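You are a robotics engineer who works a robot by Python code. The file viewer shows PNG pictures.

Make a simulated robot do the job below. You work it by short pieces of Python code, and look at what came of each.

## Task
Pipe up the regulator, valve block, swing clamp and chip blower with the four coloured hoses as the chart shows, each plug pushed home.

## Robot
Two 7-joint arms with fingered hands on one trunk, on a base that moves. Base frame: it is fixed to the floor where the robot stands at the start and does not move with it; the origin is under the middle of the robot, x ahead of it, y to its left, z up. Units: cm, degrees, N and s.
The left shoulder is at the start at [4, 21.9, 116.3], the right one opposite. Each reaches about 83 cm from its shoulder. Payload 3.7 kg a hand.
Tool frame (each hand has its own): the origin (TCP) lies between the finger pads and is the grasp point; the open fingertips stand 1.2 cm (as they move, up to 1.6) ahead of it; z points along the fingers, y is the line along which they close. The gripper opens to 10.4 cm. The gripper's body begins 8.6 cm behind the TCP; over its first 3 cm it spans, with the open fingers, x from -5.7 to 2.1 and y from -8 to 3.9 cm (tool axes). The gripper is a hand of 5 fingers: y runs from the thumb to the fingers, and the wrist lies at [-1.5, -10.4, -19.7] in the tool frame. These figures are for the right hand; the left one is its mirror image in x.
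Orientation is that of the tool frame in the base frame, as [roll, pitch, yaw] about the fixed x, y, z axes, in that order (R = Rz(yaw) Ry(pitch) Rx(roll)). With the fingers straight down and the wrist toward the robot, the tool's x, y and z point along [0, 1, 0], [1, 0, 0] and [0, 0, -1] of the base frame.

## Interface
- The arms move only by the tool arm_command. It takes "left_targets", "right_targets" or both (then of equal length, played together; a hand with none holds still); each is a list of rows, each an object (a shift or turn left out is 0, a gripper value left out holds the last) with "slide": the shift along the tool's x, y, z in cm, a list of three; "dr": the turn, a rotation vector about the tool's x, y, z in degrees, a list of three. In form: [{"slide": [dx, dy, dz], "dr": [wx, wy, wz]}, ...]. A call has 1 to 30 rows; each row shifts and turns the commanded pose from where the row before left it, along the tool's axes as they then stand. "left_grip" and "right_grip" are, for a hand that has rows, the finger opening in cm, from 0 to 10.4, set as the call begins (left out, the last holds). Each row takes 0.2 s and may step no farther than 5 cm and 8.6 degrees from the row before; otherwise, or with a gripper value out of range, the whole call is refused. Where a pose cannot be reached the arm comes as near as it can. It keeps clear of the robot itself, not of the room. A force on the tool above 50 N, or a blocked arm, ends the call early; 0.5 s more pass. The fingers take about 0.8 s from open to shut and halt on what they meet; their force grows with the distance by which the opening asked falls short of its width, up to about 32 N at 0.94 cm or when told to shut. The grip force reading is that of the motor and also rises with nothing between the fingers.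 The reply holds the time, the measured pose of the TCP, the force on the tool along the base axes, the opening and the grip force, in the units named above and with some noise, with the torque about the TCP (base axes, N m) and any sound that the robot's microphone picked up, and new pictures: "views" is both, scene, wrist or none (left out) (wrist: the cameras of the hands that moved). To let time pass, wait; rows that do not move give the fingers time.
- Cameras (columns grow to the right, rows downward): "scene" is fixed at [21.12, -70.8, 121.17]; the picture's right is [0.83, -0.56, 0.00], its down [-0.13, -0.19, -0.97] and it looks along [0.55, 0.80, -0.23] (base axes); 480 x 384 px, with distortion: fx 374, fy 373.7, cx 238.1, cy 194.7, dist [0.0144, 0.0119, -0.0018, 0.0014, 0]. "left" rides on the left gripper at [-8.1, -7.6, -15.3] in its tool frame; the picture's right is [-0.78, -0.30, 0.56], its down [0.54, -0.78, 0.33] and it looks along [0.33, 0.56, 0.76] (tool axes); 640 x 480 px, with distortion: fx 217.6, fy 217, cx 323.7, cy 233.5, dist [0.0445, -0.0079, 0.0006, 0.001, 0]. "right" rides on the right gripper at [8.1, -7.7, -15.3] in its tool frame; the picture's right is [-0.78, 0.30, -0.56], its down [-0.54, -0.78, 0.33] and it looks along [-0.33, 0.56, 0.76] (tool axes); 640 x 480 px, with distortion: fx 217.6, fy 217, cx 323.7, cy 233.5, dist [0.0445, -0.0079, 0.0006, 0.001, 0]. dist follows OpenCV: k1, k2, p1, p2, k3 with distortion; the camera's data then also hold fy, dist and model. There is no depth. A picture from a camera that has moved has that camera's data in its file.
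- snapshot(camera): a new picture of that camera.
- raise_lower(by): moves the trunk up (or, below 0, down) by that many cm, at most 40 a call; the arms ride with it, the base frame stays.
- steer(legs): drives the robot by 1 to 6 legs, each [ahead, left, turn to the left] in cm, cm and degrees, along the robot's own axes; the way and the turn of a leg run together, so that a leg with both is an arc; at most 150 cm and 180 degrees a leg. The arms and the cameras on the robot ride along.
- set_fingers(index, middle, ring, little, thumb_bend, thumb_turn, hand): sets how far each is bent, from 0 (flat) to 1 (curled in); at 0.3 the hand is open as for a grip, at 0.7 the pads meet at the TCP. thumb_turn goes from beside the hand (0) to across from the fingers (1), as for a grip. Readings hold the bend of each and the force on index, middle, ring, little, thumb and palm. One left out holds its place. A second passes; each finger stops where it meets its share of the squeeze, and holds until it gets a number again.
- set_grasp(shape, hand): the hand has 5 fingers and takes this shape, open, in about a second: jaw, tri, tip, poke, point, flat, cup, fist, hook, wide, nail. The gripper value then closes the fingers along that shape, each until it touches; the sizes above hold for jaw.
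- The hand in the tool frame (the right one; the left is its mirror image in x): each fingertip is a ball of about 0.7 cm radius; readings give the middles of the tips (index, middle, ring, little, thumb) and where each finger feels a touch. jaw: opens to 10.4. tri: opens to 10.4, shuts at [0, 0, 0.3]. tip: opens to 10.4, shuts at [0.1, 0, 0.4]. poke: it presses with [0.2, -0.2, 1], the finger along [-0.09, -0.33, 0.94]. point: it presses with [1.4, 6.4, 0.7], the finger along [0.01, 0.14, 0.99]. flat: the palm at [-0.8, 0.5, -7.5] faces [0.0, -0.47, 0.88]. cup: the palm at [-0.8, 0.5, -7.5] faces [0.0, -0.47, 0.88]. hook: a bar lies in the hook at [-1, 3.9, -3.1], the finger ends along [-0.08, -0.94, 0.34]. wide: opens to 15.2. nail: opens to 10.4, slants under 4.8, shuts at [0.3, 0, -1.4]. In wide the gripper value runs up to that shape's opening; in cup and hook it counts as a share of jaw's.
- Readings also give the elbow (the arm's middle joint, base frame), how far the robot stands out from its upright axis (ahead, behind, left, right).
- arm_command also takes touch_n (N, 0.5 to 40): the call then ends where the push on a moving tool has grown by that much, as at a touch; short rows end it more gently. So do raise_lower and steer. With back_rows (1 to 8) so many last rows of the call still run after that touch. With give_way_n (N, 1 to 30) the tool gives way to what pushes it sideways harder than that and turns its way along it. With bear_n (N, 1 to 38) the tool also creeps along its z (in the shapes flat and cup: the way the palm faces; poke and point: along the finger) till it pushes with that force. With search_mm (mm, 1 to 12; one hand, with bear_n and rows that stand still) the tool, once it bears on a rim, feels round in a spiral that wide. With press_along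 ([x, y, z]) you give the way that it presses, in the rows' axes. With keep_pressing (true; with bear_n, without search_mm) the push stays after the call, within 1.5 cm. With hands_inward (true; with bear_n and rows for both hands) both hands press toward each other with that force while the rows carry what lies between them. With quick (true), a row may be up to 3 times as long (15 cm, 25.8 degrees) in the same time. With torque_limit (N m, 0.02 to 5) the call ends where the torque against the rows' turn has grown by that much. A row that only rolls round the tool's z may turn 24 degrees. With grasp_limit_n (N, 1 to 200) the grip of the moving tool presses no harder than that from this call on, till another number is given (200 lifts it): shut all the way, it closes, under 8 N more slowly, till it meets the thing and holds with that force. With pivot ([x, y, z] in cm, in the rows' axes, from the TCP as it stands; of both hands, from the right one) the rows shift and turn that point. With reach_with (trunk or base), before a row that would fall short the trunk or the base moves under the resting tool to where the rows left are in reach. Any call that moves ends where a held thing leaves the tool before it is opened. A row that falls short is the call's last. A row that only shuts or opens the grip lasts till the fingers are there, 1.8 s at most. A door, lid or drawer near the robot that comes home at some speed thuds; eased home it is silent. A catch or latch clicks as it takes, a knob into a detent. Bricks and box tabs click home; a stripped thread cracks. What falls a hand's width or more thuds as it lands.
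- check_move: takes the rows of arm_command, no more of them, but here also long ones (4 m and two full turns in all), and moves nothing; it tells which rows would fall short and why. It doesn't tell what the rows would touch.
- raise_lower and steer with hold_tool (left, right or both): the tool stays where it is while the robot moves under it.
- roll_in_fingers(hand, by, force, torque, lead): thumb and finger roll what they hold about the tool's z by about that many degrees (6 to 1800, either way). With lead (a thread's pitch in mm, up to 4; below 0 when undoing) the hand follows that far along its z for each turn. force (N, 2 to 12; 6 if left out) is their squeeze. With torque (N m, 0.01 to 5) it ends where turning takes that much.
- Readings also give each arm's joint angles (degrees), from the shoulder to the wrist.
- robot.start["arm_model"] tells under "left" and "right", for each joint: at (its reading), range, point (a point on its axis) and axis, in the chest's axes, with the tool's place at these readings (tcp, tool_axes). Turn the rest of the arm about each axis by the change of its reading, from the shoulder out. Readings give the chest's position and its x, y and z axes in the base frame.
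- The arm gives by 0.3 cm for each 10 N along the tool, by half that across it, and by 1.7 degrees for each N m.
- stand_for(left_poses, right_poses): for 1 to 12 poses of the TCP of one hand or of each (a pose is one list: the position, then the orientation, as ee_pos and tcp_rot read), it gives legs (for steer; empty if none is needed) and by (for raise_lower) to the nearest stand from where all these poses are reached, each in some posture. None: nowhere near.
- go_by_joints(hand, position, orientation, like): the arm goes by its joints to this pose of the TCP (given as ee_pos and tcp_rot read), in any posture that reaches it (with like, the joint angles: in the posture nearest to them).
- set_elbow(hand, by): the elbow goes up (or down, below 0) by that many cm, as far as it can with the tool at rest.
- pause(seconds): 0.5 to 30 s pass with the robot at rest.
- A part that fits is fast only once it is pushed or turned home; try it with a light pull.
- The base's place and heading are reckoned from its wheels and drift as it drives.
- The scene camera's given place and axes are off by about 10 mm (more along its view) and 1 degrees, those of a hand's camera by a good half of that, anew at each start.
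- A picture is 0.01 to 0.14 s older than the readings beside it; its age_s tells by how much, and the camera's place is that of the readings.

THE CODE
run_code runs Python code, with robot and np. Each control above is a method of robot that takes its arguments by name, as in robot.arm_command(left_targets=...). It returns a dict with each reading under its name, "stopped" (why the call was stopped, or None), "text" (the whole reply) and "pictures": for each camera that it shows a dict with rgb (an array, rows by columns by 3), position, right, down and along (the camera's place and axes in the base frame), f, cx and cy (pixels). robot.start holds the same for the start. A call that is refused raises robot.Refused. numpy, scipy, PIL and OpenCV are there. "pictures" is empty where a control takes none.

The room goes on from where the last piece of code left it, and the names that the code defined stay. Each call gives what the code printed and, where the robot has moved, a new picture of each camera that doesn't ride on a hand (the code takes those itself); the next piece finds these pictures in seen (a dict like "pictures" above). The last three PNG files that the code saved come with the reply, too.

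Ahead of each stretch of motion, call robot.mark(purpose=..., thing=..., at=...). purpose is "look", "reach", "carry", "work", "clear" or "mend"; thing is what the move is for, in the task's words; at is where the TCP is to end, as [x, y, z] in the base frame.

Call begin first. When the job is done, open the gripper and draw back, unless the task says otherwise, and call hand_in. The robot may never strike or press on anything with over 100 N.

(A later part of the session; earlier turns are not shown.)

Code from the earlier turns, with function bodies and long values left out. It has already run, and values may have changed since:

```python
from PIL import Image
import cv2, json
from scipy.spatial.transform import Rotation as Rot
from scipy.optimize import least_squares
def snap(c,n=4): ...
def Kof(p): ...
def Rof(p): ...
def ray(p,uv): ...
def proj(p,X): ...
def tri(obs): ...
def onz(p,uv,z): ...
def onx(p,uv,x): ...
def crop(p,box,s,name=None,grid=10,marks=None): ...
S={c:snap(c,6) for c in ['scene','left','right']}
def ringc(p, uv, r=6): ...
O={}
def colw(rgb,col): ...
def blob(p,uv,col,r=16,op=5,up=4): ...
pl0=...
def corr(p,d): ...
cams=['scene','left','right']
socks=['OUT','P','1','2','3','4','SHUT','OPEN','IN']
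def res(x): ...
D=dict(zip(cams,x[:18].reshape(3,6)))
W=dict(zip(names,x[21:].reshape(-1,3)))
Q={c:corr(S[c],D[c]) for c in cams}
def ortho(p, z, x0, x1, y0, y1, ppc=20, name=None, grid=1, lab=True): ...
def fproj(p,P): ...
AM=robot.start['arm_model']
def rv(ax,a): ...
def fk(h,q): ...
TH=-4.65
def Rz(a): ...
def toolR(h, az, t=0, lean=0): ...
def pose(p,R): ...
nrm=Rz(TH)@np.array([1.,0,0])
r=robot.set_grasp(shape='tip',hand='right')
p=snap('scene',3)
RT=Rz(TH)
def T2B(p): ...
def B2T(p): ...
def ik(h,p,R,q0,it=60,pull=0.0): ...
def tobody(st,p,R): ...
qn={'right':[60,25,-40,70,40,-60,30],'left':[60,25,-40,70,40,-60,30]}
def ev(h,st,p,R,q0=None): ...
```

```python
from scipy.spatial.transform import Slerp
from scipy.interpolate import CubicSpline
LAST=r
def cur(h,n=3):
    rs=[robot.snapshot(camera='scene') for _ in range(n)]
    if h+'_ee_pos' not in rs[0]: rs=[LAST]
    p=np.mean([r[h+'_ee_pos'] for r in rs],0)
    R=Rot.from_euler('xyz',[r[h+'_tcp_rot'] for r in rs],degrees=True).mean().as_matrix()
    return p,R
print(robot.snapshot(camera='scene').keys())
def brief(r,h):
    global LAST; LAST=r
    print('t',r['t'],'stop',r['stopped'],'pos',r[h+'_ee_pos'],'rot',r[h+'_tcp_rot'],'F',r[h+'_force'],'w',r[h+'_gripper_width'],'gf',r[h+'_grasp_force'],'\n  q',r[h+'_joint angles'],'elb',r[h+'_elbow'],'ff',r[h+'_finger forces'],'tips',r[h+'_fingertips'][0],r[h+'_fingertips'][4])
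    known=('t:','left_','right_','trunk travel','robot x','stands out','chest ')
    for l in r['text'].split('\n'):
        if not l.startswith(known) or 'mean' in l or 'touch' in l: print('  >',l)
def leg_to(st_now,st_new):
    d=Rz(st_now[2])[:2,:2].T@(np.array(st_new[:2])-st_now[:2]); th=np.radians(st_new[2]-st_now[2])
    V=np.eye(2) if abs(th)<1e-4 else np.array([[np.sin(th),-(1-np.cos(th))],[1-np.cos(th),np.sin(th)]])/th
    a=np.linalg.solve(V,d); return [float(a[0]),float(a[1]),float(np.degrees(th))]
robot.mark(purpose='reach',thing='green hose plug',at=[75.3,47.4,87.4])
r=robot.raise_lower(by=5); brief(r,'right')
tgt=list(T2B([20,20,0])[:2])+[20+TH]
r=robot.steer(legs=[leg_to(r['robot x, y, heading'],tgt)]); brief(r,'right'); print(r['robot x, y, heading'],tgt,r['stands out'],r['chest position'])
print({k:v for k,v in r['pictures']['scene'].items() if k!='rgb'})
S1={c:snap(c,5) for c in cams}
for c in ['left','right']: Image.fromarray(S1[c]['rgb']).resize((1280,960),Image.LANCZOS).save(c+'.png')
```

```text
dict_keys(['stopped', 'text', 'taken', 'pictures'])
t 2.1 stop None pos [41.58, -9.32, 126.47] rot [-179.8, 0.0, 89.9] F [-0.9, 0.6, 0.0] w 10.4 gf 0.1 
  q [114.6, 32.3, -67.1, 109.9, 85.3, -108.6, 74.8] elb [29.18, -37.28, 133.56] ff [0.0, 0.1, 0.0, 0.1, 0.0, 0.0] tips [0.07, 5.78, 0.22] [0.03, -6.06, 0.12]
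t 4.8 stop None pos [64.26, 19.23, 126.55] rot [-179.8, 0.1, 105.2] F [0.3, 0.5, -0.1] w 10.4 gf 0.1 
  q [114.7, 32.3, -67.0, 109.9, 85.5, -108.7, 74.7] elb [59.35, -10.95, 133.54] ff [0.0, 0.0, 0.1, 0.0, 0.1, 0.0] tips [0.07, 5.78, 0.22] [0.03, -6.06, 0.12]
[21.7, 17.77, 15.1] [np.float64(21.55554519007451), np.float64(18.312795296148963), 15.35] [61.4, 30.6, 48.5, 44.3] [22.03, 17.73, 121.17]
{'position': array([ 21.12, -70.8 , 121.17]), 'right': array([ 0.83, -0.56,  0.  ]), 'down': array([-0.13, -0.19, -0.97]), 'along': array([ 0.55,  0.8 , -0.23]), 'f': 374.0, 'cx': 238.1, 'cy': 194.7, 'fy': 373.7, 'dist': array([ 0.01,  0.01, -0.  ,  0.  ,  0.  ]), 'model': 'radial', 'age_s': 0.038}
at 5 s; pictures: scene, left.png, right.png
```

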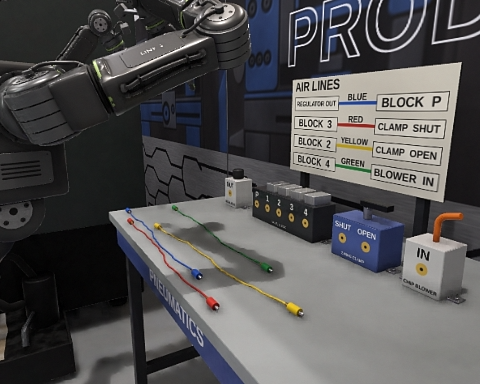

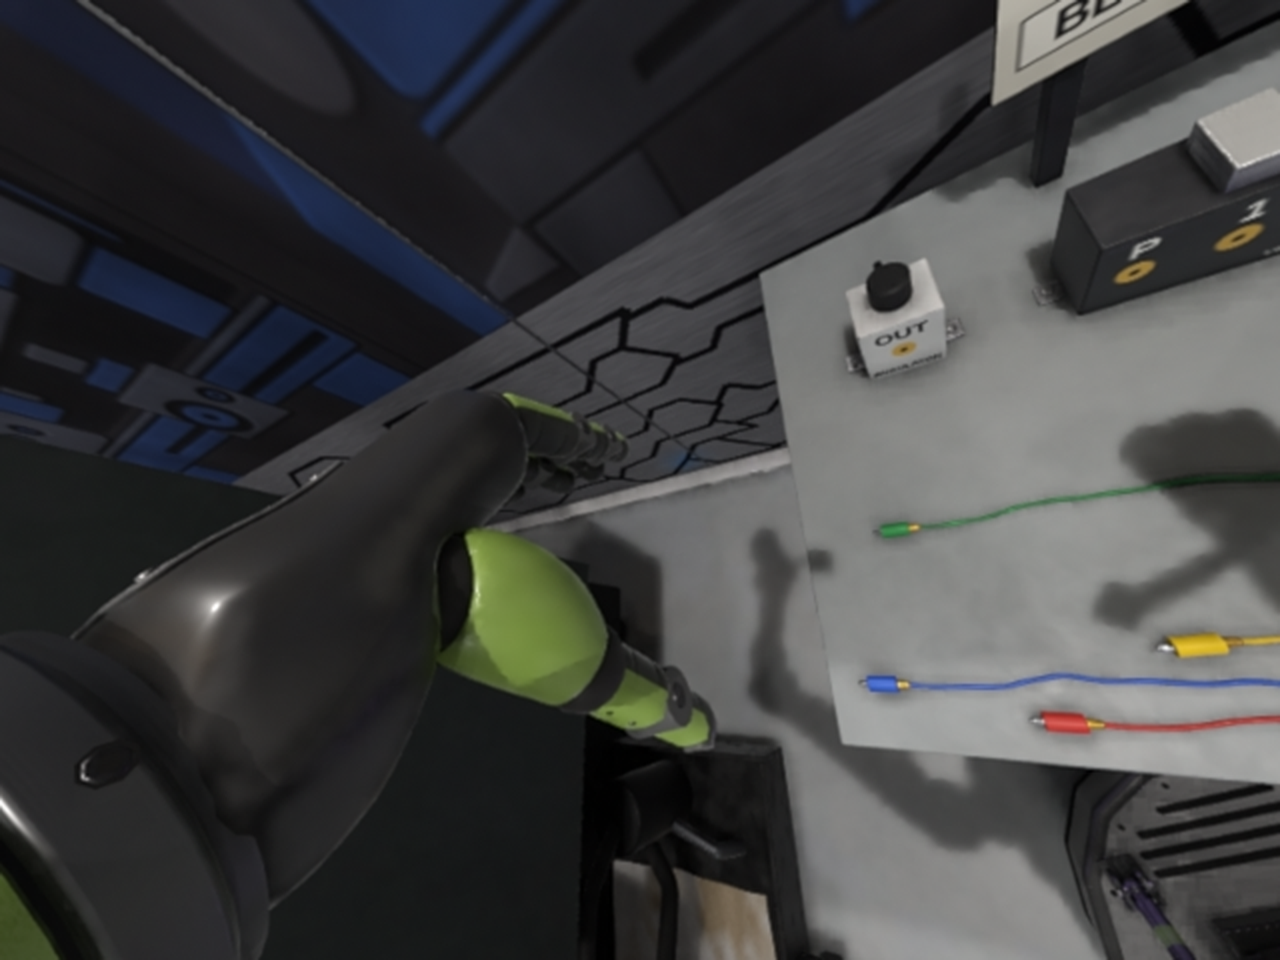

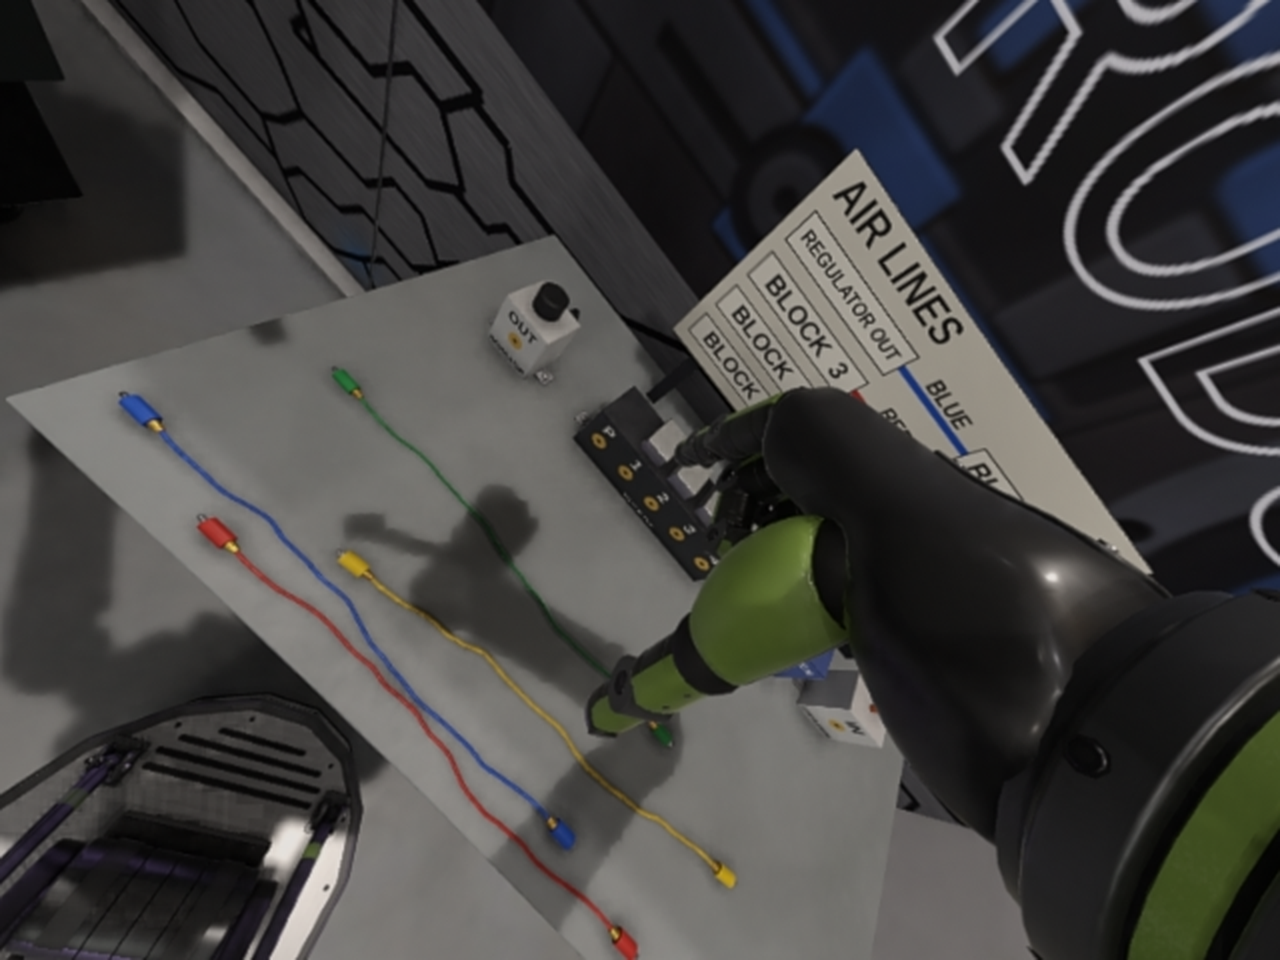

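```python
VIEWS=[];OBS=[]
for c in cams: VIEWS.append(dict(cam=c,p=S[c],st=0))
for (k,c),uv in O.items():
    if k in socks or k in pl0: continue
    OBS.append((cams.index(c),k,uv,0.5))
CAL=dict(D={c:D[c].copy() for c in cams},ST=[np.zeros(3)],X={k:B2T(W[k]) for k in W},zt=86.3)
def stR(s): d=CAL['ST'][s]; return Rz(TH+d[2]),np.array([d[0],d[1],0])+ (Rz(TH)-Rz(TH+d[2]))@np.array([80,15,0.])
def t2b(X,s=-1): R,t=stR(s); return np.array(X)@R.T+t
def b2t(X,s=-1): R,t=stR(s); return (np.array(X)-t)@R
def camT(v):
    # corrected camera, expressed in the table frame
    q=corr(v['p'],CAL['D'][v['cam']]); R,t=stR(0 if v['cam']=='scene' else v['st'])
    q['position']=R.T@(q['position']-t)
    for k in ['right','down','along']: q[k]=R.T@q[k]
    return q
def rect(q,c,e1,e2,h1,h2,ppc):
    a=np.arange(-h1,h1+1e-6,1/ppc);b=np.arange(-h2,h2+1e-6,1/ppc);A,B=np.meshgrid(a,b)
    P=np.array(c)+A[...,None]*np.array(e1)+B[...,None]*np.array(e2)
    uv=fproj(q,P.reshape(-1,3)).reshape(A.shape+(2,)).astype(np.float32)
    return cv2.remap(q['rgb'],uv[...,0],uv[...,1],cv2.INTER_CUBIC),A,B
def findsock(q,k):
    c=CAL['X'][k].copy(); uv=fproj(q,c)[0]; H,Wd=q['rgb'].shape[:2]
    if not(6<uv[0]<Wd-6 and 6<uv[1]<H-6): return None
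    d=c-q['position']
    if d[0]/np.linalg.norm(d)<0.2: return None
    for it in range(4):
        im,A,B=rect(q,c,[0,-1,0],[0,0,-1],2.4,2.4,20); a=im.astype(float)
        w=a[...,0]-a[...,2]; rr=np.hypot(A,B)
        bg=np.median(w[(rr>1.8)&(rr<2.3)]); w=w-bg; top=np.percentile(w[rr<2],88)
        if top<25: return None
        w=np.clip(w/top,0,1); w=np.clip((w-.25)/.5,0,1)*(rr<(2.3 if it<2 else 1.9))
        if it>=1: w[rr<0.7]=1
        ca,cb=(w*A).sum()/w.sum(),(w*B).sum()/w.sum(); c=c+[0,-ca,-cb]
    rad=np.sqrt(w.sum()/400/np.pi)
    return fproj(q,c)[0],rad,im
def addview(cam,p,st=None,skip=(),show=None,use=None):
    v=dict(cam=cam,p=p,st=len(CAL['ST'])-1 if st is None else st)
    if not any(u['p'] is p for u in VIEWS): VIEWS.append(v)
    i=[j for j,u in enumerate(VIEWS) if u['p'] is p][0]
    OBS[:]=[o for o in OBS if not(o[0]==i and o[1] in socks)]
    q=camT(VIEWS[i]);ims=[];out={}
    for k in (use if use is not None else socks):
        if k in skip: continue
        f=findsock(q,k)
        if f is None: continue
        out[k]=round(f[1],2); im=f[2].copy(); cv2.putText(im,k,(2,10),0,.35,(255,0,255),1); cv2.drawMarker(im,(48,48),(255,0,255),cv2.MARKER_CROSS,5,1); ims.append(im)
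        if 1.0<f[1]<1.5: OBS.append((i,k,f[0],0.15 if cam=='scene' else 0.2))
    print(cam,i,out)
    return i,(np.hstack(ims+[np.zeros((97,97*(9-len(ims)),3),np.uint8)]))
def BA(verbose=True):
    nm=sorted({o[1] for o in OBS}); ns=len(CAL['ST']); hv=[i for i,v in enumerate(VIEWS) if v['cam']!='scene']
    byv={}
    for o in OBS: byv.setdefault(o[0],[]).append(o)
    hv=[i for i in hv if i in byv]
    x0=np.r_[np.ravel([CAL['D'][c] for c in cams]),np.ravel(CAL['ST']),CAL['zt'],np.ravel([CAL['X'][k] for k in nm])]
    def setx(x):
        CAL['D']=dict(zip(cams,x[:18].reshape(3,6)));CAL['ST']=list(x[18:18+3*ns].reshape(-1,3));CAL['zt']=x[18+3*ns]
        CAL['X'].update(zip(nm,x[19+3*ns:].reshape(-1,3)))
    def f(x):
        setx(x);X=CAL['X'];r=[]
        for i,os in byv.items():
            q=camT(VIEWS[i]); e=(fproj(q,np.array([X[o[1]] for o in os]))-[o[2] for o in os])
            sg=np.array([o[3] for o in os])[:,None]
            m=e.mean(0); # shared pose noise of a view
            if VIEWS[i]['cam']!='scene' and len(os)>1: r+=list(((e-m)/sg).ravel())+list(m/0.3)
            else: r+=list((e/sg).ravel())
        r+=list(CAL['D']['scene']/[.7,.7,1.2,.7,.7,.7])
        for c in ['left','right']: r+=list(CAL['D'][c]/[.4,.4,.6,.4,.4,.4])
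        r+=list(CAL['ST'][0]/[3,3,3])
        for s in range(1,ns): r+=list((CAL['ST'][s]-CAL['ST'][s-1])/[1.5,1.5,1])
        for k in nm:
            if k in socks: r+=[(X[k][0]-90.52)/.01,(X[k][2]-X['2'][2])/.01]
            elif k in pl0: r.append((X[k][2]-CAL['zt']-.7)/.03)
            elif k[0]=='t': r.append((X[k][2]-CAL['zt'])/.05)
        r.append((X['2'][1]-17.93)/.01)
        for k,d in zip('P134',[12,6,-6,-12]): r.append((X[k][1]-X['2'][1]-d)/.01)
        r+=[(X['SHUT'][1]-X['OPEN'][1]-7)/.02,(X['cTL'][2]-X['cTR'][2])/.05,(X['cBL'][2]-X['cBR'][2])/.05]
        r+=list((X['cTL']-X['cBL'])[:2]/.2)+list((X['cTR']-X['cBR'])[:2]/.2)
        return np.array(r)
    s=least_squares(f,x0,loss='soft_l1',max_nfev=30);setx(s.x)
    if verbose:
        print('cost %.1f'%s.cost,CAL['D'],'ST',CAL['ST'][-1],'zt %.2f zs %.2f'%(CAL['zt'],CAL['X']['2'][2]))
        for i in list(byv)[-verbose:]:
            q=camT(VIEWS[i]); print('  v',i,VIEWS[i]['cam'],' '.join('%s(%.1f,%.1f)'%(o[1],*(fproj(q,CAL['X'][o[1]])[0]-o[2])) for o in byv[i]))
PL,PR=2.8,0.7
def axis(az,el=0): az,el=np.radians([az,el]); return np.array([np.cos(az)*np.cos(el),np.sin(az)*np.cos(el),np.sin(el)])
def cylpts(c,a,s0,s1,r,n=32):
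    e1=np.cross(a,[0.01,0.02,1]);e1/=np.linalg.norm(e1);e2=np.cross(a,e1);th=np.arange(n)*2*np.pi/n
    ring=r*(np.cos(th)[:,None]*e1+np.sin(th)[:,None]*e2)
    return np.vstack([c+s0*a+ring,c+s1*a+ring])
def hull(q,P):
    uv=fproj(q,P); return uv[cv2.convexHull(uv.astype(np.float32),returnPoints=False)[:,0]]
def sdist(H,pts):
    E=np.roll(H,-1,0)-H;L=np.linalg.norm(E,axis=1);ok=L>1e-6;N=np.c_[E[ok,1],-E[ok,0]]/L[ok,None];H=H[ok]
    if ((H.mean(0)-H)*N).sum(1).mean()>0: N=-N
    return ((pts[:,None]-H[None])*N[None]).sum(2).max(1)
def chroma(rgb,col):
    a=rgb.astype(float);R,G,B=a[...,0],a[...,1],a[...,2]
    return {'r':R-np.maximum(G,B)-np.clip(G-B,0,None)*1.5,'g':G-R-np.clip(G-B,0,None)*0-np.clip(R-B,0,None)*2,'b':B-np.maximum(R,G),'y':np.minimum(R,G)-B}[col]
def contour(q,c,a,col,up=6,pad=6,fr=0.42):
    H=hull(q,cylpts(c,a,-PL/2,PL/2,PR));x0,y0=np.maximum(H.min(0)-pad,0).astype(int);x1,y1=(H.max(0)+pad).astype(int)+1
    im=cv2.resize(q['rgb'][y0:y1,x0:x1],None,fx=up,fy=up,interpolation=cv2.INTER_CUBIC)
    w=chroma(im,col); mk=np.zeros(w.shape,np.uint8);cv2.fillConvexPoly(mk,((H-[x0,y0]+.5)*up).astype(np.int32),1)
    m=(w>fr*np.percentile(w[mk>0],75)).astype(np.uint8)
    n,l,stt,_=cv2.connectedComponentsWithStats(m); k=1+np.argmax([((l==j)&(mk>0)).sum() for j in range(1,n)])
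    cs=cv2.findContours((l==k).astype(np.uint8),cv2.RETR_EXTERNAL,cv2.CHAIN_APPROX_NONE)[0]
    pts=max(cs,key=len)[::3,0].astype(float)
    return (pts+.5)/up-.5+[x0,y0]
PIN,PINR=0.95,0.28
def overlay(q,c,a,s=12,half=28,extra=None,pts=None):
    u=fproj(q,c)[0];x0,y0=int(u[0])-half,int(u[1])-half
    M=np.array([[s,0,-(x0-.5)*s-.5],[0,s,-(y0-.5)*s-.5]],float)
    im=cv2.warpAffine(q['rgb'],M,(2*half*s,2*half*s),flags=cv2.INTER_CUBIC)
    f=lambda uv:((np.array(uv)-[x0,y0]+.5)*s-.5)
    for s0,s1,rr in [(-PL/2,PL/2,PR),(PL/2,PL/2+PIN,PINR),(-PL/2-1.2,-PL/2,.35)]:
        cv2.polylines(im,[f(hull(q,cylpts(c,a,s0,s1,rr))).round().astype(np.int32)],True,(255,0,255),1)
    if extra is not None:
        for e in extra: cv2.drawMarker(im,tuple(f(fproj(q,e)[0]).round().astype(int).tolist()),(0,255,255),cv2.MARKER_CROSS,9,1)
    if pts is not None:
        for e in f(pts): cv2.circle(im,(int(e[0]),int(e[1])),1,(255,255,255),-1)
    return im
def fitflat(qs,c,az,col):
    x=np.array([c[0],c[1],az]);z=CAL['zt']+PR
    for it in range(2):
        cs=[contour(q,np.r_[x[:2],z],axis(x[2]),col) for q in qs]
        def f(x): return np.concatenate([sdist(hull(q,cylpts(np.r_[x[:2],z],axis(x[2]),-PL/2,PL/2,PR)),p) for q,p in zip(qs,cs)])
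        x=least_squares(f,x,loss='soft_l1',f_scale=.5,diff_step=1e-4,x_scale=[1,1,30]).x
        x=least_squares(f,x,loss='cauchy',f_scale=.5,diff_step=1e-4,x_scale=[1,1,30]).x
    return np.r_[x[:2],z],x[2],cs
rows_=[addview(c,S[c],0,skip=(['IN'] if c!='scene' else []))[1] for c in cams]
CAL['ST'].append(CAL['ST'][0].copy())
rows_+=[addview(c,S1[c],skip=(['SHUT','OPEN'] if c=='right' else []))[1] for c in ['left','right']]
BA(5)
Image.fromarray(np.vstack(rows_)).save('a.png')
PLUG={};ims=[]
for k,vs in [('gL',[3,4]),('yL',[3,4]),('rL',[3,4]),('bL',[3,4])]:
    for i in vs:
        q=camT(VIEWS[i]);c,az,cs=fitflat([q],CAL['X'][k],90,k[0]);print(k,i,c,az);ims.append(overlay(q,c,axis(az),8,20,pts=cs[0]))
    PLUG[k]=fitflat([camT(VIEWS[i]) for i in vs],CAL['X'][k],90,k[0])[:2]
Image.fromarray(np.vstack([np.hstack(ims[0::2]),np.hstack(ims[1::2])])).save('b.png')
print(PLUG,{k:CAL['X'][k] for k in socks})
```

```text
scene 0 {'OUT': np.float64(1.34), 'P': np.float64(1.32), '1': np.float64(1.29), '2': np.float64(1.31), '3': np.float64(1.29), '4': np.float64(1.28), 'SHUT': np.float64(1.24), 'OPEN': np.float64(1.23), 'IN': np.float64(1.22)}
left 1 {'OUT': np.float64(1.26), 'P': np.float64(1.33), '1': np.float64(1.32), '2': np.float64(1.32), '3': np.float64(1.32), '4': np.float64(1.31), 'SHUT': np.float64(1.25), 'OPEN': np.float64(1.25)}
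right 2 {'OUT': np.float64(1.26), 'P': np.float64(1.3), '1': np.float64(1.31), '2': np.float64(1.31), '3': np.float64(1.3), '4': np.float64(1.31), 'SHUT': np.float64(1.26), 'OPEN': np.float64(1.26)}
left 3 {'OUT': np.float64(1.26), 'P': np.float64(1.3), '1': np.float64(1.29)}
right 4 {'OUT': np.float64(1.29), 'P': np.float64(1.34), '1': np.float64(1.33), '2': np.float64(1.32), '3': np.float64(1.33), '4': np.float64(1.3), 'IN': np.float64(1.34)}
cost 8.7 {'scene': array([ 0.08, -0.15,  0.29, -0.1 , -0.05, -0.01]), 'left': array([ 0.32,  0.08,  0.37,  0.17, -0.2 , -0.1 ]), 'right': array([ 0.07, -0.15, -0.64, -0.12,  0.56, -0.24])} ST [-0.38 -0.19 -0.03] zt 86.52 zs 91.31
  v 0 scene cTL(0.1,-0.0) cBL(0.1,-0.1) cTR(0.2,-0.0) cBR(-0.2,-0.1) tB1(0.0,-0.1) tB2(0.1,0.3) tC1(0.2,-0.2) tC2(-0.2,0.2) tI1(0.3,-0.7) tR2(-0.2,-0.1) tI2(-0.0,-0.0) gr1(-0.1,0.2) gr2(-0.0,0.0) OUT(0.0,0.0) P(0.0,0.0) 1(-0.1,-0.1) 2(0.1,0.1) 3(0.0,0.0) 4(-0.0,-0.0) SHUT(-0.0,-0.0) OPEN(0.0,0.0) IN(-0.0,0.0)
  v 1 left cTL(0.1,0.0) cBL(0.0,0.4) tB1(-0.1,0.1) tB2(-0.1,0.1) tC1(-0.1,0.1) tC2(-0.1,-0.7) tI1(0.2,0.6) gr1(-0.1,-0.2) gr2(-0.1,-0.0) OUT(0.0,0.0) P(0.0,0.0) 1(-0.0,0.1) 2(0.0,0.0) 3(-0.0,0.1) 4(-0.0,0.1) SHUT(-0.0,0.1) OPEN(-0.0,0.1)
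  v 2 right cTR(0.2,0.1) cBR(0.3,0.1) tB1(0.3,0.2) tB2(0.2,0.1) tC1(0.1,0.4) tC2(-0.1,0.2) tR2(0.4,0.0) gr1(0.1,0.2) gr2(0.2,0.2) OUT(0.2,0.1) P(0.2,0.1) 1(0.2,0.1) 2(0.2,0.1) 3(0.3,0.1) 4(0.3,0.1) SHUT(0.3,0.1) OPEN(0.3,0.1)
  v 3 left OUT(0.1,-0.1) P(0.1,-0.1) 1(0.1,-0.0)
  v 4 right OUT(-0.1,-0.1) P(-0.1,-0.1) 1(-0.2,-0.2) 2(-0.1,-0.1) 3(-0.1,-0.1) 4(-0.2,-0.1) IN(-0.1,-0.1)
gL 3 [71.25 53.76 87.22] 89.362861675743
gL 4 [71.24 54.05 87.22] 90.18259627083705
yL 3 [59.44 35.81 87.22] 95.58947881441988
yL 4 [59.37 35.89 87.22] 95.84987367403289
rL 3 [53.74 45.55 87.22] 89.84806951330512
rL 4 [53.66 45.67 87.22] 90.0904415732318
bL 3 [56.23 58.31 87.22] 89.75628977114579
bL 4 [56.16 58.62 87.22] 90.09820621711467
{'gL': (array([71.25, 53.77, 87.22]), np.float64(89.32158663151178)), 'yL': (array([59.43, 35.82, 87.22]), np.float64(95.55965940527446)), 'rL': (array([53.71, 45.56, 87.22]), np.float64(90.25224900418456)), 'bL': (array([56.19, 57.98, 87.22]), np.float64(89.86163312101127))} {'OUT': array([90.52, 47.9 , 91.31]), 'P': array([90.52, 29.93, 91.31]), '1': array([90.52, 23.93, 91.31]), '2': array([90.52, 17.93, 91.31]), '3': array([90.52, 11.93, 91.31]), '4': array([90.52,  5.93, 91.31]), 'SHUT': array([90.52, -7.6 , 91.31]), 'OPEN': array([ 90.52, -14.59,  91.31]), 'IN': array([ 90.52, -28.09,  91.31])}
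at 5 s; pictures: a.png, b.png
```

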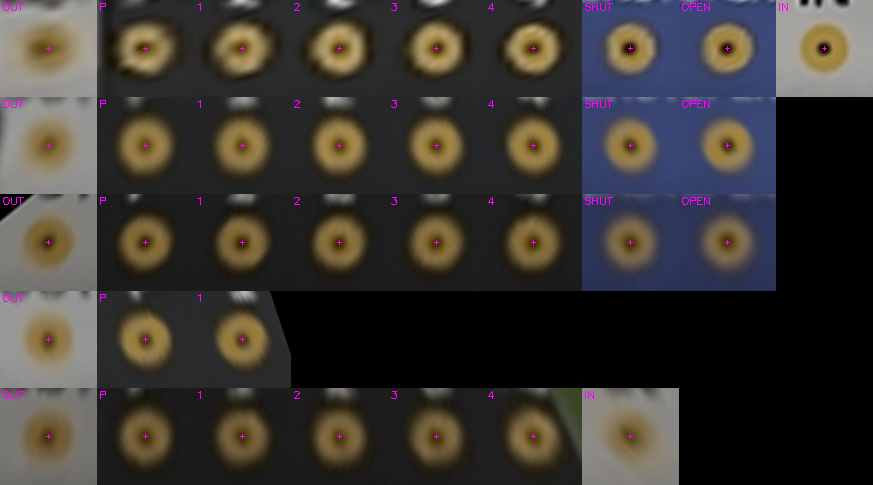

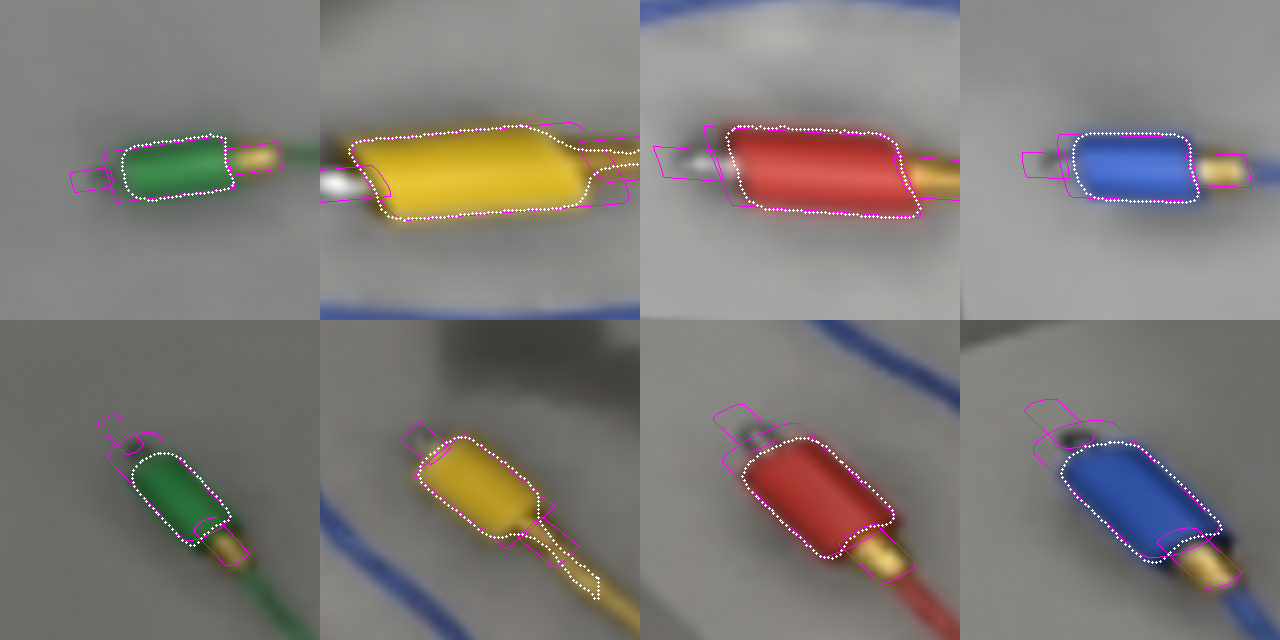

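```python
def hp(h,r=None):
    r=r or LAST; return np.array(r[h+'_ee_pos']),Rot.from_euler('xyz',r[h+'_tcp_rot'],degrees=True).as_matrix()
def poses2rows(p0,R0,P):
    rows=[]
    for p,R in P:
        rows.append(dict(slide=[float(v) for v in R0.T@(p-p0)],dr=[float(v) for v in np.degrees(Rot.from_matrix(R0.T@R).as_rotvec())])); p0,R0=p,R
    return rows
def bez(C,s):
    C=[np.array(c,float) for c in C]
    while len(C)>1: C=[(1-s)*a+s*b for a,b in zip(C,C[1:])]
    return C[0]
def plan(p0,R0,p1,R1,via=(),step=4.0,ang=7.5,rwin=(0,1),nmin=2):
    C=[p0]+list(via)+[p1]; w=Rot.from_matrix(R0.T@R1).as_rotvec()
    ss=np.linspace(0,1,201); P=np.array([bez(C,s) for s in ss]); rs=np.clip((ss-rwin[0])/(rwin[1]-rwin[0]),0,1)
    cost=np.hypot(np.linalg.norm(np.diff(P,axis=0),axis=1)/step,np.diff(rs)*np.degrees(np.linalg.norm(w))/ang*1.0)
    cost=np.maximum(np.maximum(np.linalg.norm(np.diff(P,axis=0),axis=1)/step,np.diff(rs)*np.degrees(np.linalg.norm(w))/ang),1e-9)
    cum=np.r_[0,np.cumsum(cost)]; n=max(nmin,int(np.ceil(cum[-1]))+2)
    while True:
        wt=np.minimum(1,np.minimum(np.arange(n)+.6,n-np.arange(n)-.5)/1.8); f=np.cumsum(wt)/wt.sum()
        if cum[-1]*wt.max()/wt.sum()<=1.0: break
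        n+=1
    s=np.interp(f*cum[-1],cum,ss)
    return [(bez(C,x),R0@Rot.from_rotvec(w*np.clip((x-rwin[0])/(rwin[1]-rwin[0]),0,1)).as_matrix()) for x in s]
def cmd(h,rows,grip=None,**kw):
    a={h+'_targets':rows}
    if grip is not None: a[h+'_grip']=grip
    r=robot.arm_command(**a,**kw); brief(r,h); return r
def move(h,p1,R1,via=(),grip=None,check=False,step=4.0,ang=7.5,rwin=(0,1),start=None,**kw):
    p0,R0=start or hp(h); rows=poses2rows(p0,R0,plan(p0,R0,np.array(p1),R1,via,step,ang,rwin))
    if check: print(len(rows),robot.check_move(**{h+'_targets':rows})['text']); return
    r=cmd(h,rows,grip,**kw); p,R=hp(h); print('  err',p-p1,np.degrees(Rot.from_matrix(R@R1.T).as_rotvec())); return r
def tR(h,az,t=30,lean=0): return stR(-1)[0]@toolR(h,az,t,lean)
def Gt(h): return np.array([0.05 if h=='right' else -0.05,0,0.5])
def grasp_pose(h,c,az,t=30,back=0.45):
    R=tR(h,az,t); return t2b(c-back*axis(az))-R@Gt(h),R
h='right'
pg,Rg=grasp_pose(h,*PLUG['gL']); print(pg)
move(h,pg+[0,0,4],Rg,via=[pg+[-4,-10,14]],check=True)
```

```text
[74.94 46.89 87.62]
14 every row is in reach
right fingertips at the last pose, as now bent (base frame): [[80.6, 46.4, 91.6], [74.2, 43.8, 95.4], [73.6, 42.0, 95.3], [73.4, 40.7, 95.3], [68.8, 47.5, 91.6]]
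at 5 s; pictures: scene
```

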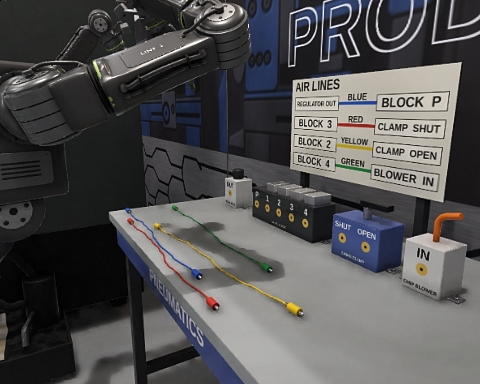

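```python
robot.mark(purpose='reach',thing='green hose plug',at=[float(v) for v in pg])
r=move(h,pg+[0,0,4],Rg,via=[pg+[-4,-10,14]],grip=3.2)
pR=snap('right',5); pL=snap('left',5)
Image.fromarray(pR['rgb']).resize((1280,960),Image.LANCZOS).save('a.png')
Image.fromarray(pL['rgb']).resize((1280,960),Image.LANCZOS).save('b.png')
```

```text
t 8.6 stop None pos [74.65, 46.68, 91.89] rot [-179.9, -30.0, 84.8] F [0.2, 0.2, -0.1] w 3.2 gf 0.0 
  q [75.7, -0.2, -94.6, 71.6, 32.7, -62.5, 118.7] elb [60.51, 7.44, 113.15] ff [0.0, 0.0, 0.1, 0.0, 0.0, 0.0] tips [0.03, 2.28, 0.42] [-0.05, -2.39, 0.35]
  > right joints allow a turn about the tool's z of: [60.0, -120.0]
  err [-0.29 -0.21  0.27] [0.01 0.09 0.21]
at 9 s; pictures: scene, a.png, b.png
```

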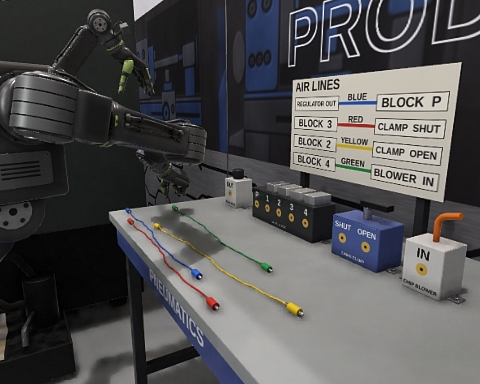

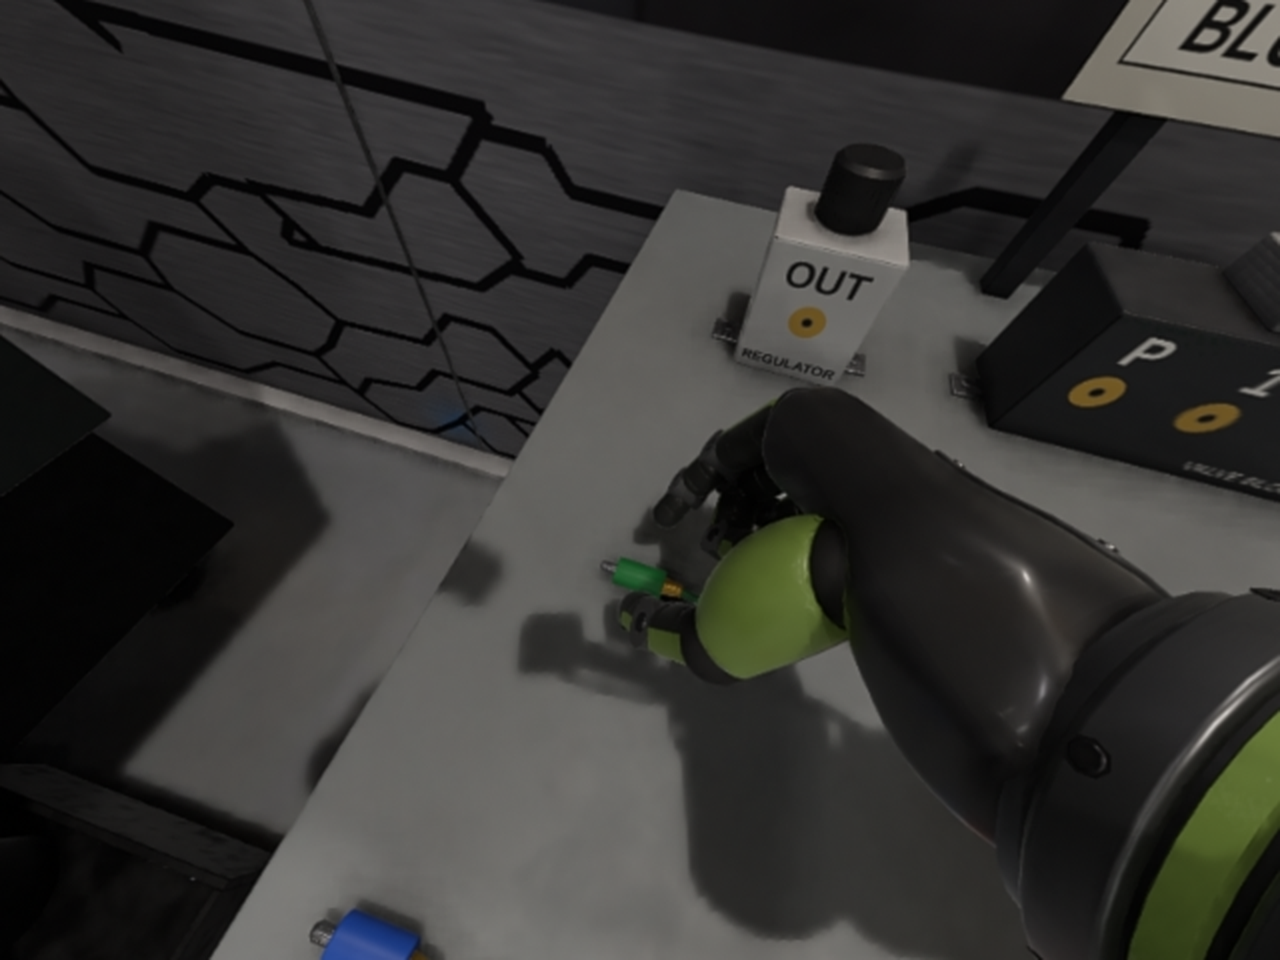

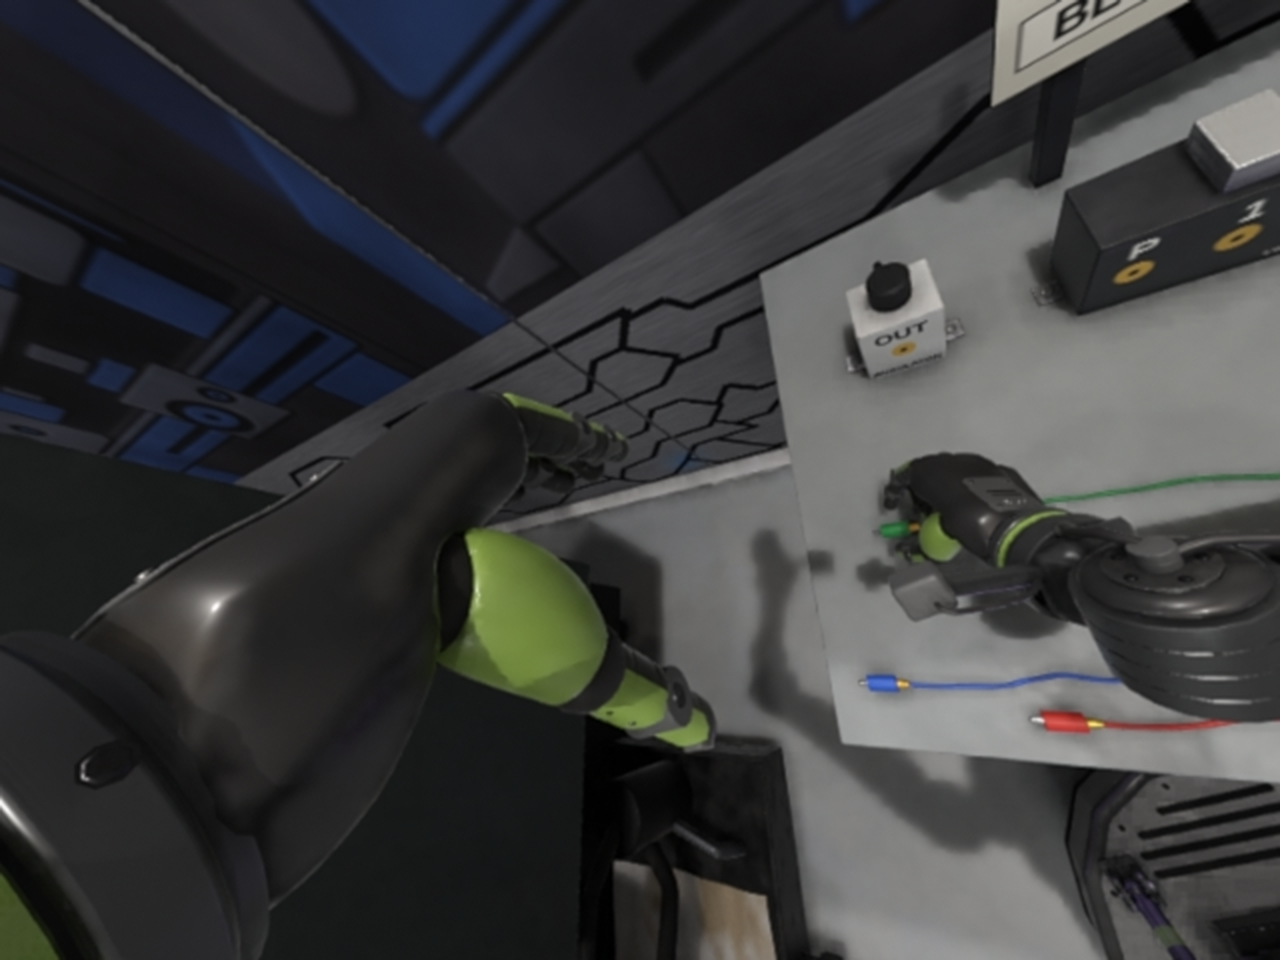

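```python
def sd_side(q,c,a,pts,L=None,r=None):
    L=L or PL; r=r or PR
    sd=sdist(hull(q,cylpts(c,a,-L/2,L/2,r)),pts); s=(q['position']-c)@a
    if abs(s)>L/2+.05:
        e=np.sign(s)*L/2; sd=np.maximum(sd,-sdist(hull(q,cylpts(c,a,e,e,r)),pts))
    return sd
def fitflat(qs,c,az,col,free=False):
    x=np.array([c[0],c[1],az,PL,PR]);z=CAL['zt']+PR
    for it in range(2):
        cs=[contour(q,np.r_[x[:2],z],axis(x[2]),col,fr=.5) for q in qs]
        def f(x): return np.concatenate([sd_side(q,np.r_[x[:2],z],axis(x[2]),p,x[3],x[4]) for q,p in zip(qs,cs)]+[np.array([x[3]-PL,x[4]-PR])*(.1 if free else 3)])
        for loss in ('soft_l1','cauchy'): x=least_squares(f,x,loss=loss,f_scale=.4,diff_step=1e-4,x_scale=[1,1,30,1,1]).x
    print('   L,r',x[3:])
    return np.r_[x[:2],z],x[2],cs
i,im=addview('right',pR,use=['OUT','P','1']); BA(2)
q=camT(VIEWS[i]); c,az,cs=fitflat([q],*PLUG['gL'],'g',True); print(c,az)
for j in (3,4): print(j,fitflat([camT(VIEWS[j])],c,az,'g',True)[:2])
Image.fromarray(overlay(q,c,axis(az),14,32,pts=cs[0])).save('a.png')
p,R=hp(h); tips=[b2t(p+R@np.array(LAST['right_fingertips'][j])) for j in (0,4)]
Image.fromarray(overlay(q,c,axis(az),8,55,extra=tips)).save('b.png'); print(tips)
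```

```text
right 5 {'OUT': np.float64(1.19), 'P': np.float64(1.22), '1': np.float64(1.21)}
cost 9.7 {'scene': array([ 0.  ,  0.09,  0.01, -0.08, -0.2 , -0.06]), 'left': array([ 0.7 ,  0.08,  0.49,  0.03, -0.21, -0.17]), 'right': array([-0.04,  0.09, -0.4 , -0.06,  0.41, -0.38])} ST [-0.4  -0.46 -0.2 ] zt 86.28 zs 91.08
  v 4 right OUT(-0.0,-0.1) P(-0.0,-0.1) 1(-0.1,-0.2) 2(-0.0,-0.1) 3(-0.1,-0.1) 4(-0.1,-0.1) IN(-0.0,-0.1)
  v 5 right OUT(-0.1,0.0) P(-0.1,-0.0) 1(-0.0,0.0)
code10:96: RuntimeWarning: Mean of empty slice.
  if ((H.mean(0)-H)*N).sum(1).mean()>0: N=-N
numpy/_core/_methods.py:136: RuntimeWarning: invalid value encountered in divide
  ret = um.true_divide(
numpy/_core/_methods.py:144: RuntimeWarning: invalid value encountered in scalar divide
  ret = ret.dtype.type(ret / rcount)
Traceback (most recent call last):
  File "code13", line 13, in fitflat
    for loss in ('soft_l1','cauchy'): x=least_squares(f,x,loss=loss,f_scale=.4,diff_step=1e-4,x_scale=[1,1,30,1,1]).x
                                        ~~~~~~~~~~~~~^^^^^^^^^^^^^^^^^^^^^^^^^^^^^^^^^^^^^^^^^^^^^^^^^^^^^^^^^^^^^^
  File "code13", line 12, in f
    def f(x): return np.concatenate([sd_side(q,np.r_[x[:2],z],axis(x[2]),p,x[3],x[4]) for q,p in zip(qs,cs)]+[np.array([x[3]-PL,x[4]-PR])*(.1 if free else 3)])
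                                     ~~~~~~~^^^^^^^^^^^^^^^^^^^^^^^^^^^^^^^^^^^^^^^^^
  File "code13", line 6, in sd_side
    e=np.sign(s)*L/2; sd=np.maximum(sd,-sdist(hull(q,cylpts(c,a,e,e,r)),pts))
                                        ~~~~~^^^^^^^^^^^^^^^^^^^^^^^^^^^^^^^
  File "code10", line 97, in sdist
    return ((pts[:,None]-H[None])*N[None]).sum(2).max(1)
           ~~~~~~~~~~~~~~~~~~~~~~~~~~~~~~~~~~~~~~~~~~^^^
ValueError: zero-size array to reduction operation maximum which has no identity
at 9 s; pictures: none, as the robot has not moved
```

```python
def fitflat(qs,c,az,col,free=False):
    x=np.array([c[0],c[1],az,PL,PR]);z=CAL['zt']+PR;bd=np.array([2,2,40,.6,.2]);x00=x.copy()
    for it in range(2):
        cs=[contour(q,np.r_[x[:2],z],axis(x[2]),col,fr=.5) for q in qs]
        def f(x): return np.concatenate([sd_side(q,np.r_[x[:2],z],axis(x[2]),p,x[3],x[4]) for q,p in zip(qs,cs)]+[np.array([x[3]-PL,x[4]-PR])*(.1 if free else 3)])
        def jac(x):
            st=np.array([.01,.01,.3,.01,.005]); return np.array([(f(x+d)-f(x-d))/(2*s) for d,s in zip(np.diag(st),st)]).T
        for loss in ('soft_l1','cauchy'): x=least_squares(f,x,jac,loss=loss,f_scale=.4,x_scale=[1,1,30,1,1],bounds=(x00-bd,x00+bd)).x
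    print('   L,r',x[3:])
    return np.r_[x[:2],z],x[2],cs
q=camT(VIEWS[i]); c,az,cs=fitflat([q],*PLUG['gL'],'g',True); print(c,az)
for j in (3,4): print(j,fitflat([camT(VIEWS[j])],c,az,'g',True)[:2])
Image.fromarray(overlay(q,c,axis(az),14,32,pts=cs[0])).save('a.png')
p,R=hp(h); tips=[b2t(p+R@np.array(LAST['right_fingertips'][j])) for j in (0,4)]
Image.fromarray(overlay(q,c,axis(az),8,55,extra=tips)).save('b.png'); print(tips)
```

```text
L,r [2.43 0.68]
[71.29 53.49 86.98] 89.90066644845531
   L,r [2.36 0.68]
3 (array([71.24, 53.51, 86.98]), np.float64(89.89495742220342))
   L,r [2.42 0.67]
4 (array([71.24, 53.43, 86.98]), np.float64(89.5108252244411))
[array([73.12, 53.26, 91.54]), array([68.45, 53.18, 91.57])]
at 9 s; pictures: a.png, b.png
```

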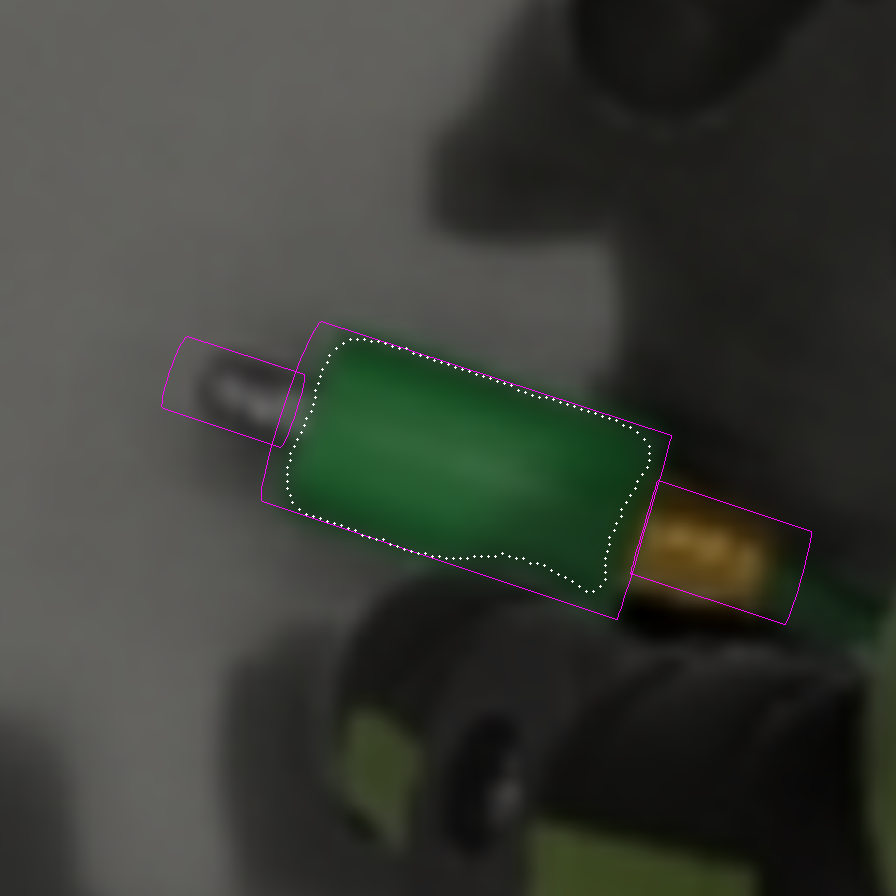

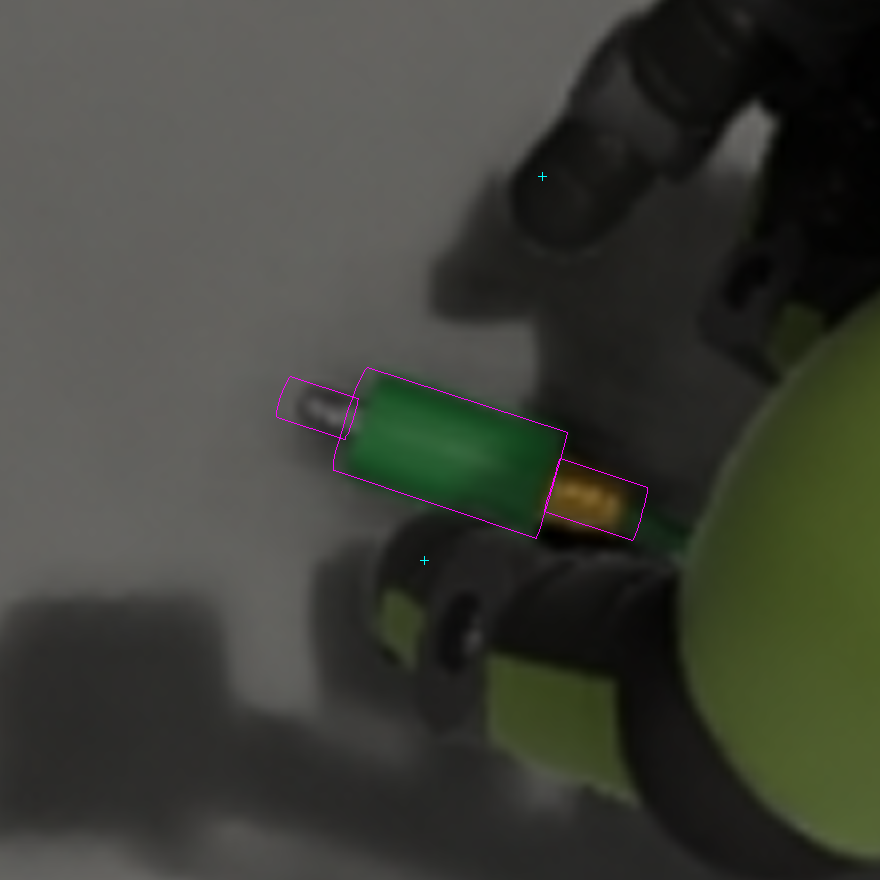

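```python
PL,PR,PIN,PINR=2.45,0.69,0.85,0.26
PLUG['gL']=(c,az)
def Gt(h): return np.array([0.0,0,0.4])
def descend(h,pg,Rg,slow=0.5,over=0.4,tn=2.0):
    p0,R0=hp(h); p1=pg+[0,0,slow]
    P=plan(p0,R0,p1,Rg,via=[np.r_[pg[:2],(p0[2]+p1[2])/2]],step=1.2)
    P+=[(p1-[0,0,.1*(j+1)],Rg) for j in range(int(round((slow+over)/.1)))]
    r=cmd(h,poses2rows(p0,R0,P),touch_n=tn); print('  at',hp(h)[0]-pg); return r
pg,Rg=grasp_pose(h,c,az,back=.35)
robot.mark(purpose='reach',thing='green hose plug',at=[float(v) for v in pg])
r=descend(h,pg,Rg); print(r['text'])
pR=snap('right',4); q=camT(dict(cam='right',p=pR,st=1))
p,R=hp(h); tips=[b2t(p+R@np.array(LAST['right_fingertips'][j])) for j in (0,4)]; print(tips)
Image.fromarray(overlay(q,c,axis(az),8,55,extra=tips)).save('b.png')
```

```text
t 12.2 stop stopped in row 12 (right hand): the force on the tool changed by as much as was asked; the commanded pose now lies on the row's line, as far along as the tool got pos [75.29, 46.67, 87.23] rot [-179.9, -30.0, 84.8] F [-0.1, -0.1, 1.2] w 3.19 gf 0.1 
  q [69.6, -1.5, -93.7, 65.5, 27.4, -58.1, 117.4] elb [58.81, 7.88, 109.89] ff [0.0, 0.1, 0.1, 0.0, 0.9, 0.0] tips [0.03, 2.28, 0.42] [-0.05, -2.39, 0.35]
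  > right_touch: [-, -, -, -, [-0.58, -2.6, 1.13]]
  > right joints allow a turn about the tool's z of: [50.0, -110.0]
  > stopped in row 12 (right hand): the force on the tool changed by as much as was asked; the commanded pose now lies on the row's line, as far along as the tool got
  at [ 0.2   0.13 -0.1 ]
t: 12.2
left_ee_pos: [67.11, 55.06, 126.5]
left_tcp_rot: [-179.8, 0.1, 105.1]
left_force: [0.7, 0.4, 0.1]
left_wrist_torque: [0.01, 0.0, -0.01]
left_gripper_width: 10.36
left_grasp_force: 0.0
left_shape: jaw
left_bend: [0.3, 0.3, 0.3, 0.3, 0.3, 0.97]
left_finger forces: [0.0, 0.0, 0.0, 0.0, 0.0, 0.0]
left_fingertips: [[-0.58, 5.84, 0.36], [1.13, 5.96, 0.33], [2.77, 5.96, -0.08], [4.26, 5.68, -1.85], [0.01, -5.92, 0.19]]
left_joint angles: [94.7, 38.2, -45.3, 88.4, 62.7, -110.3, 35.4]
left_elbow: [39.73, 64.27, 124.8]
right_ee_pos: [75.29, 46.67, 87.23]
right_tcp_rot: [-179.9, -30.0, 84.8]
right_force: [-0.1, -0.1, 1.2]
right_wrist_torque: [-0.03, 0.0, 0.04]
right_gripper_width: 3.19
right_grasp_force: 0.1
right_shape: tip
right_bend: [0.58, 0.93, 0.95, 0.96, 0.58, 1.0]
right_finger forces: [0.0, 0.1, 0.1, 0.0, 0.9, 0.0]
right_fingertips: [[0.03, 2.28, 0.42], [-0.88, -0.32, -4.73], [-2.49, -0.77, -5.54], [-3.72, -0.83, -6.2], [-0.05, -2.39, 0.35]]
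right_touch: [-, -, -, -, [-0.58, -2.6, 1.13]]
right_joint angles: [69.6, -1.5, -93.7, 65.5, 27.4, -58.1, 117.4]
right_elbow: [58.81, 7.88, 109.89]
right joints allow a turn about the tool's z of: [50.0, -110.0]
trunk travel left (down, up): [-44.9, 2.3]
robot x, y, heading: [21.7, 17.77, 15.1]
stands out: [63.8, 30.7, 48.5, 27.3]
chest position: [22.01, 17.82, 121.26]
chest axes: [[0.9653, 0.261, -0.0031], [-0.261, 0.9653, -0.0015], [0.0026, 0.0023, 1.0]]
stopped in row 12 (right hand): the force on the tool changed by as much as was asked; the commanded pose now lies on the row's line, as far along as the tool got
[array([73.76, 53.31, 86.88]), array([69.09, 53.23, 86.91])]
at 12 s; pictures: scene, b.png
```

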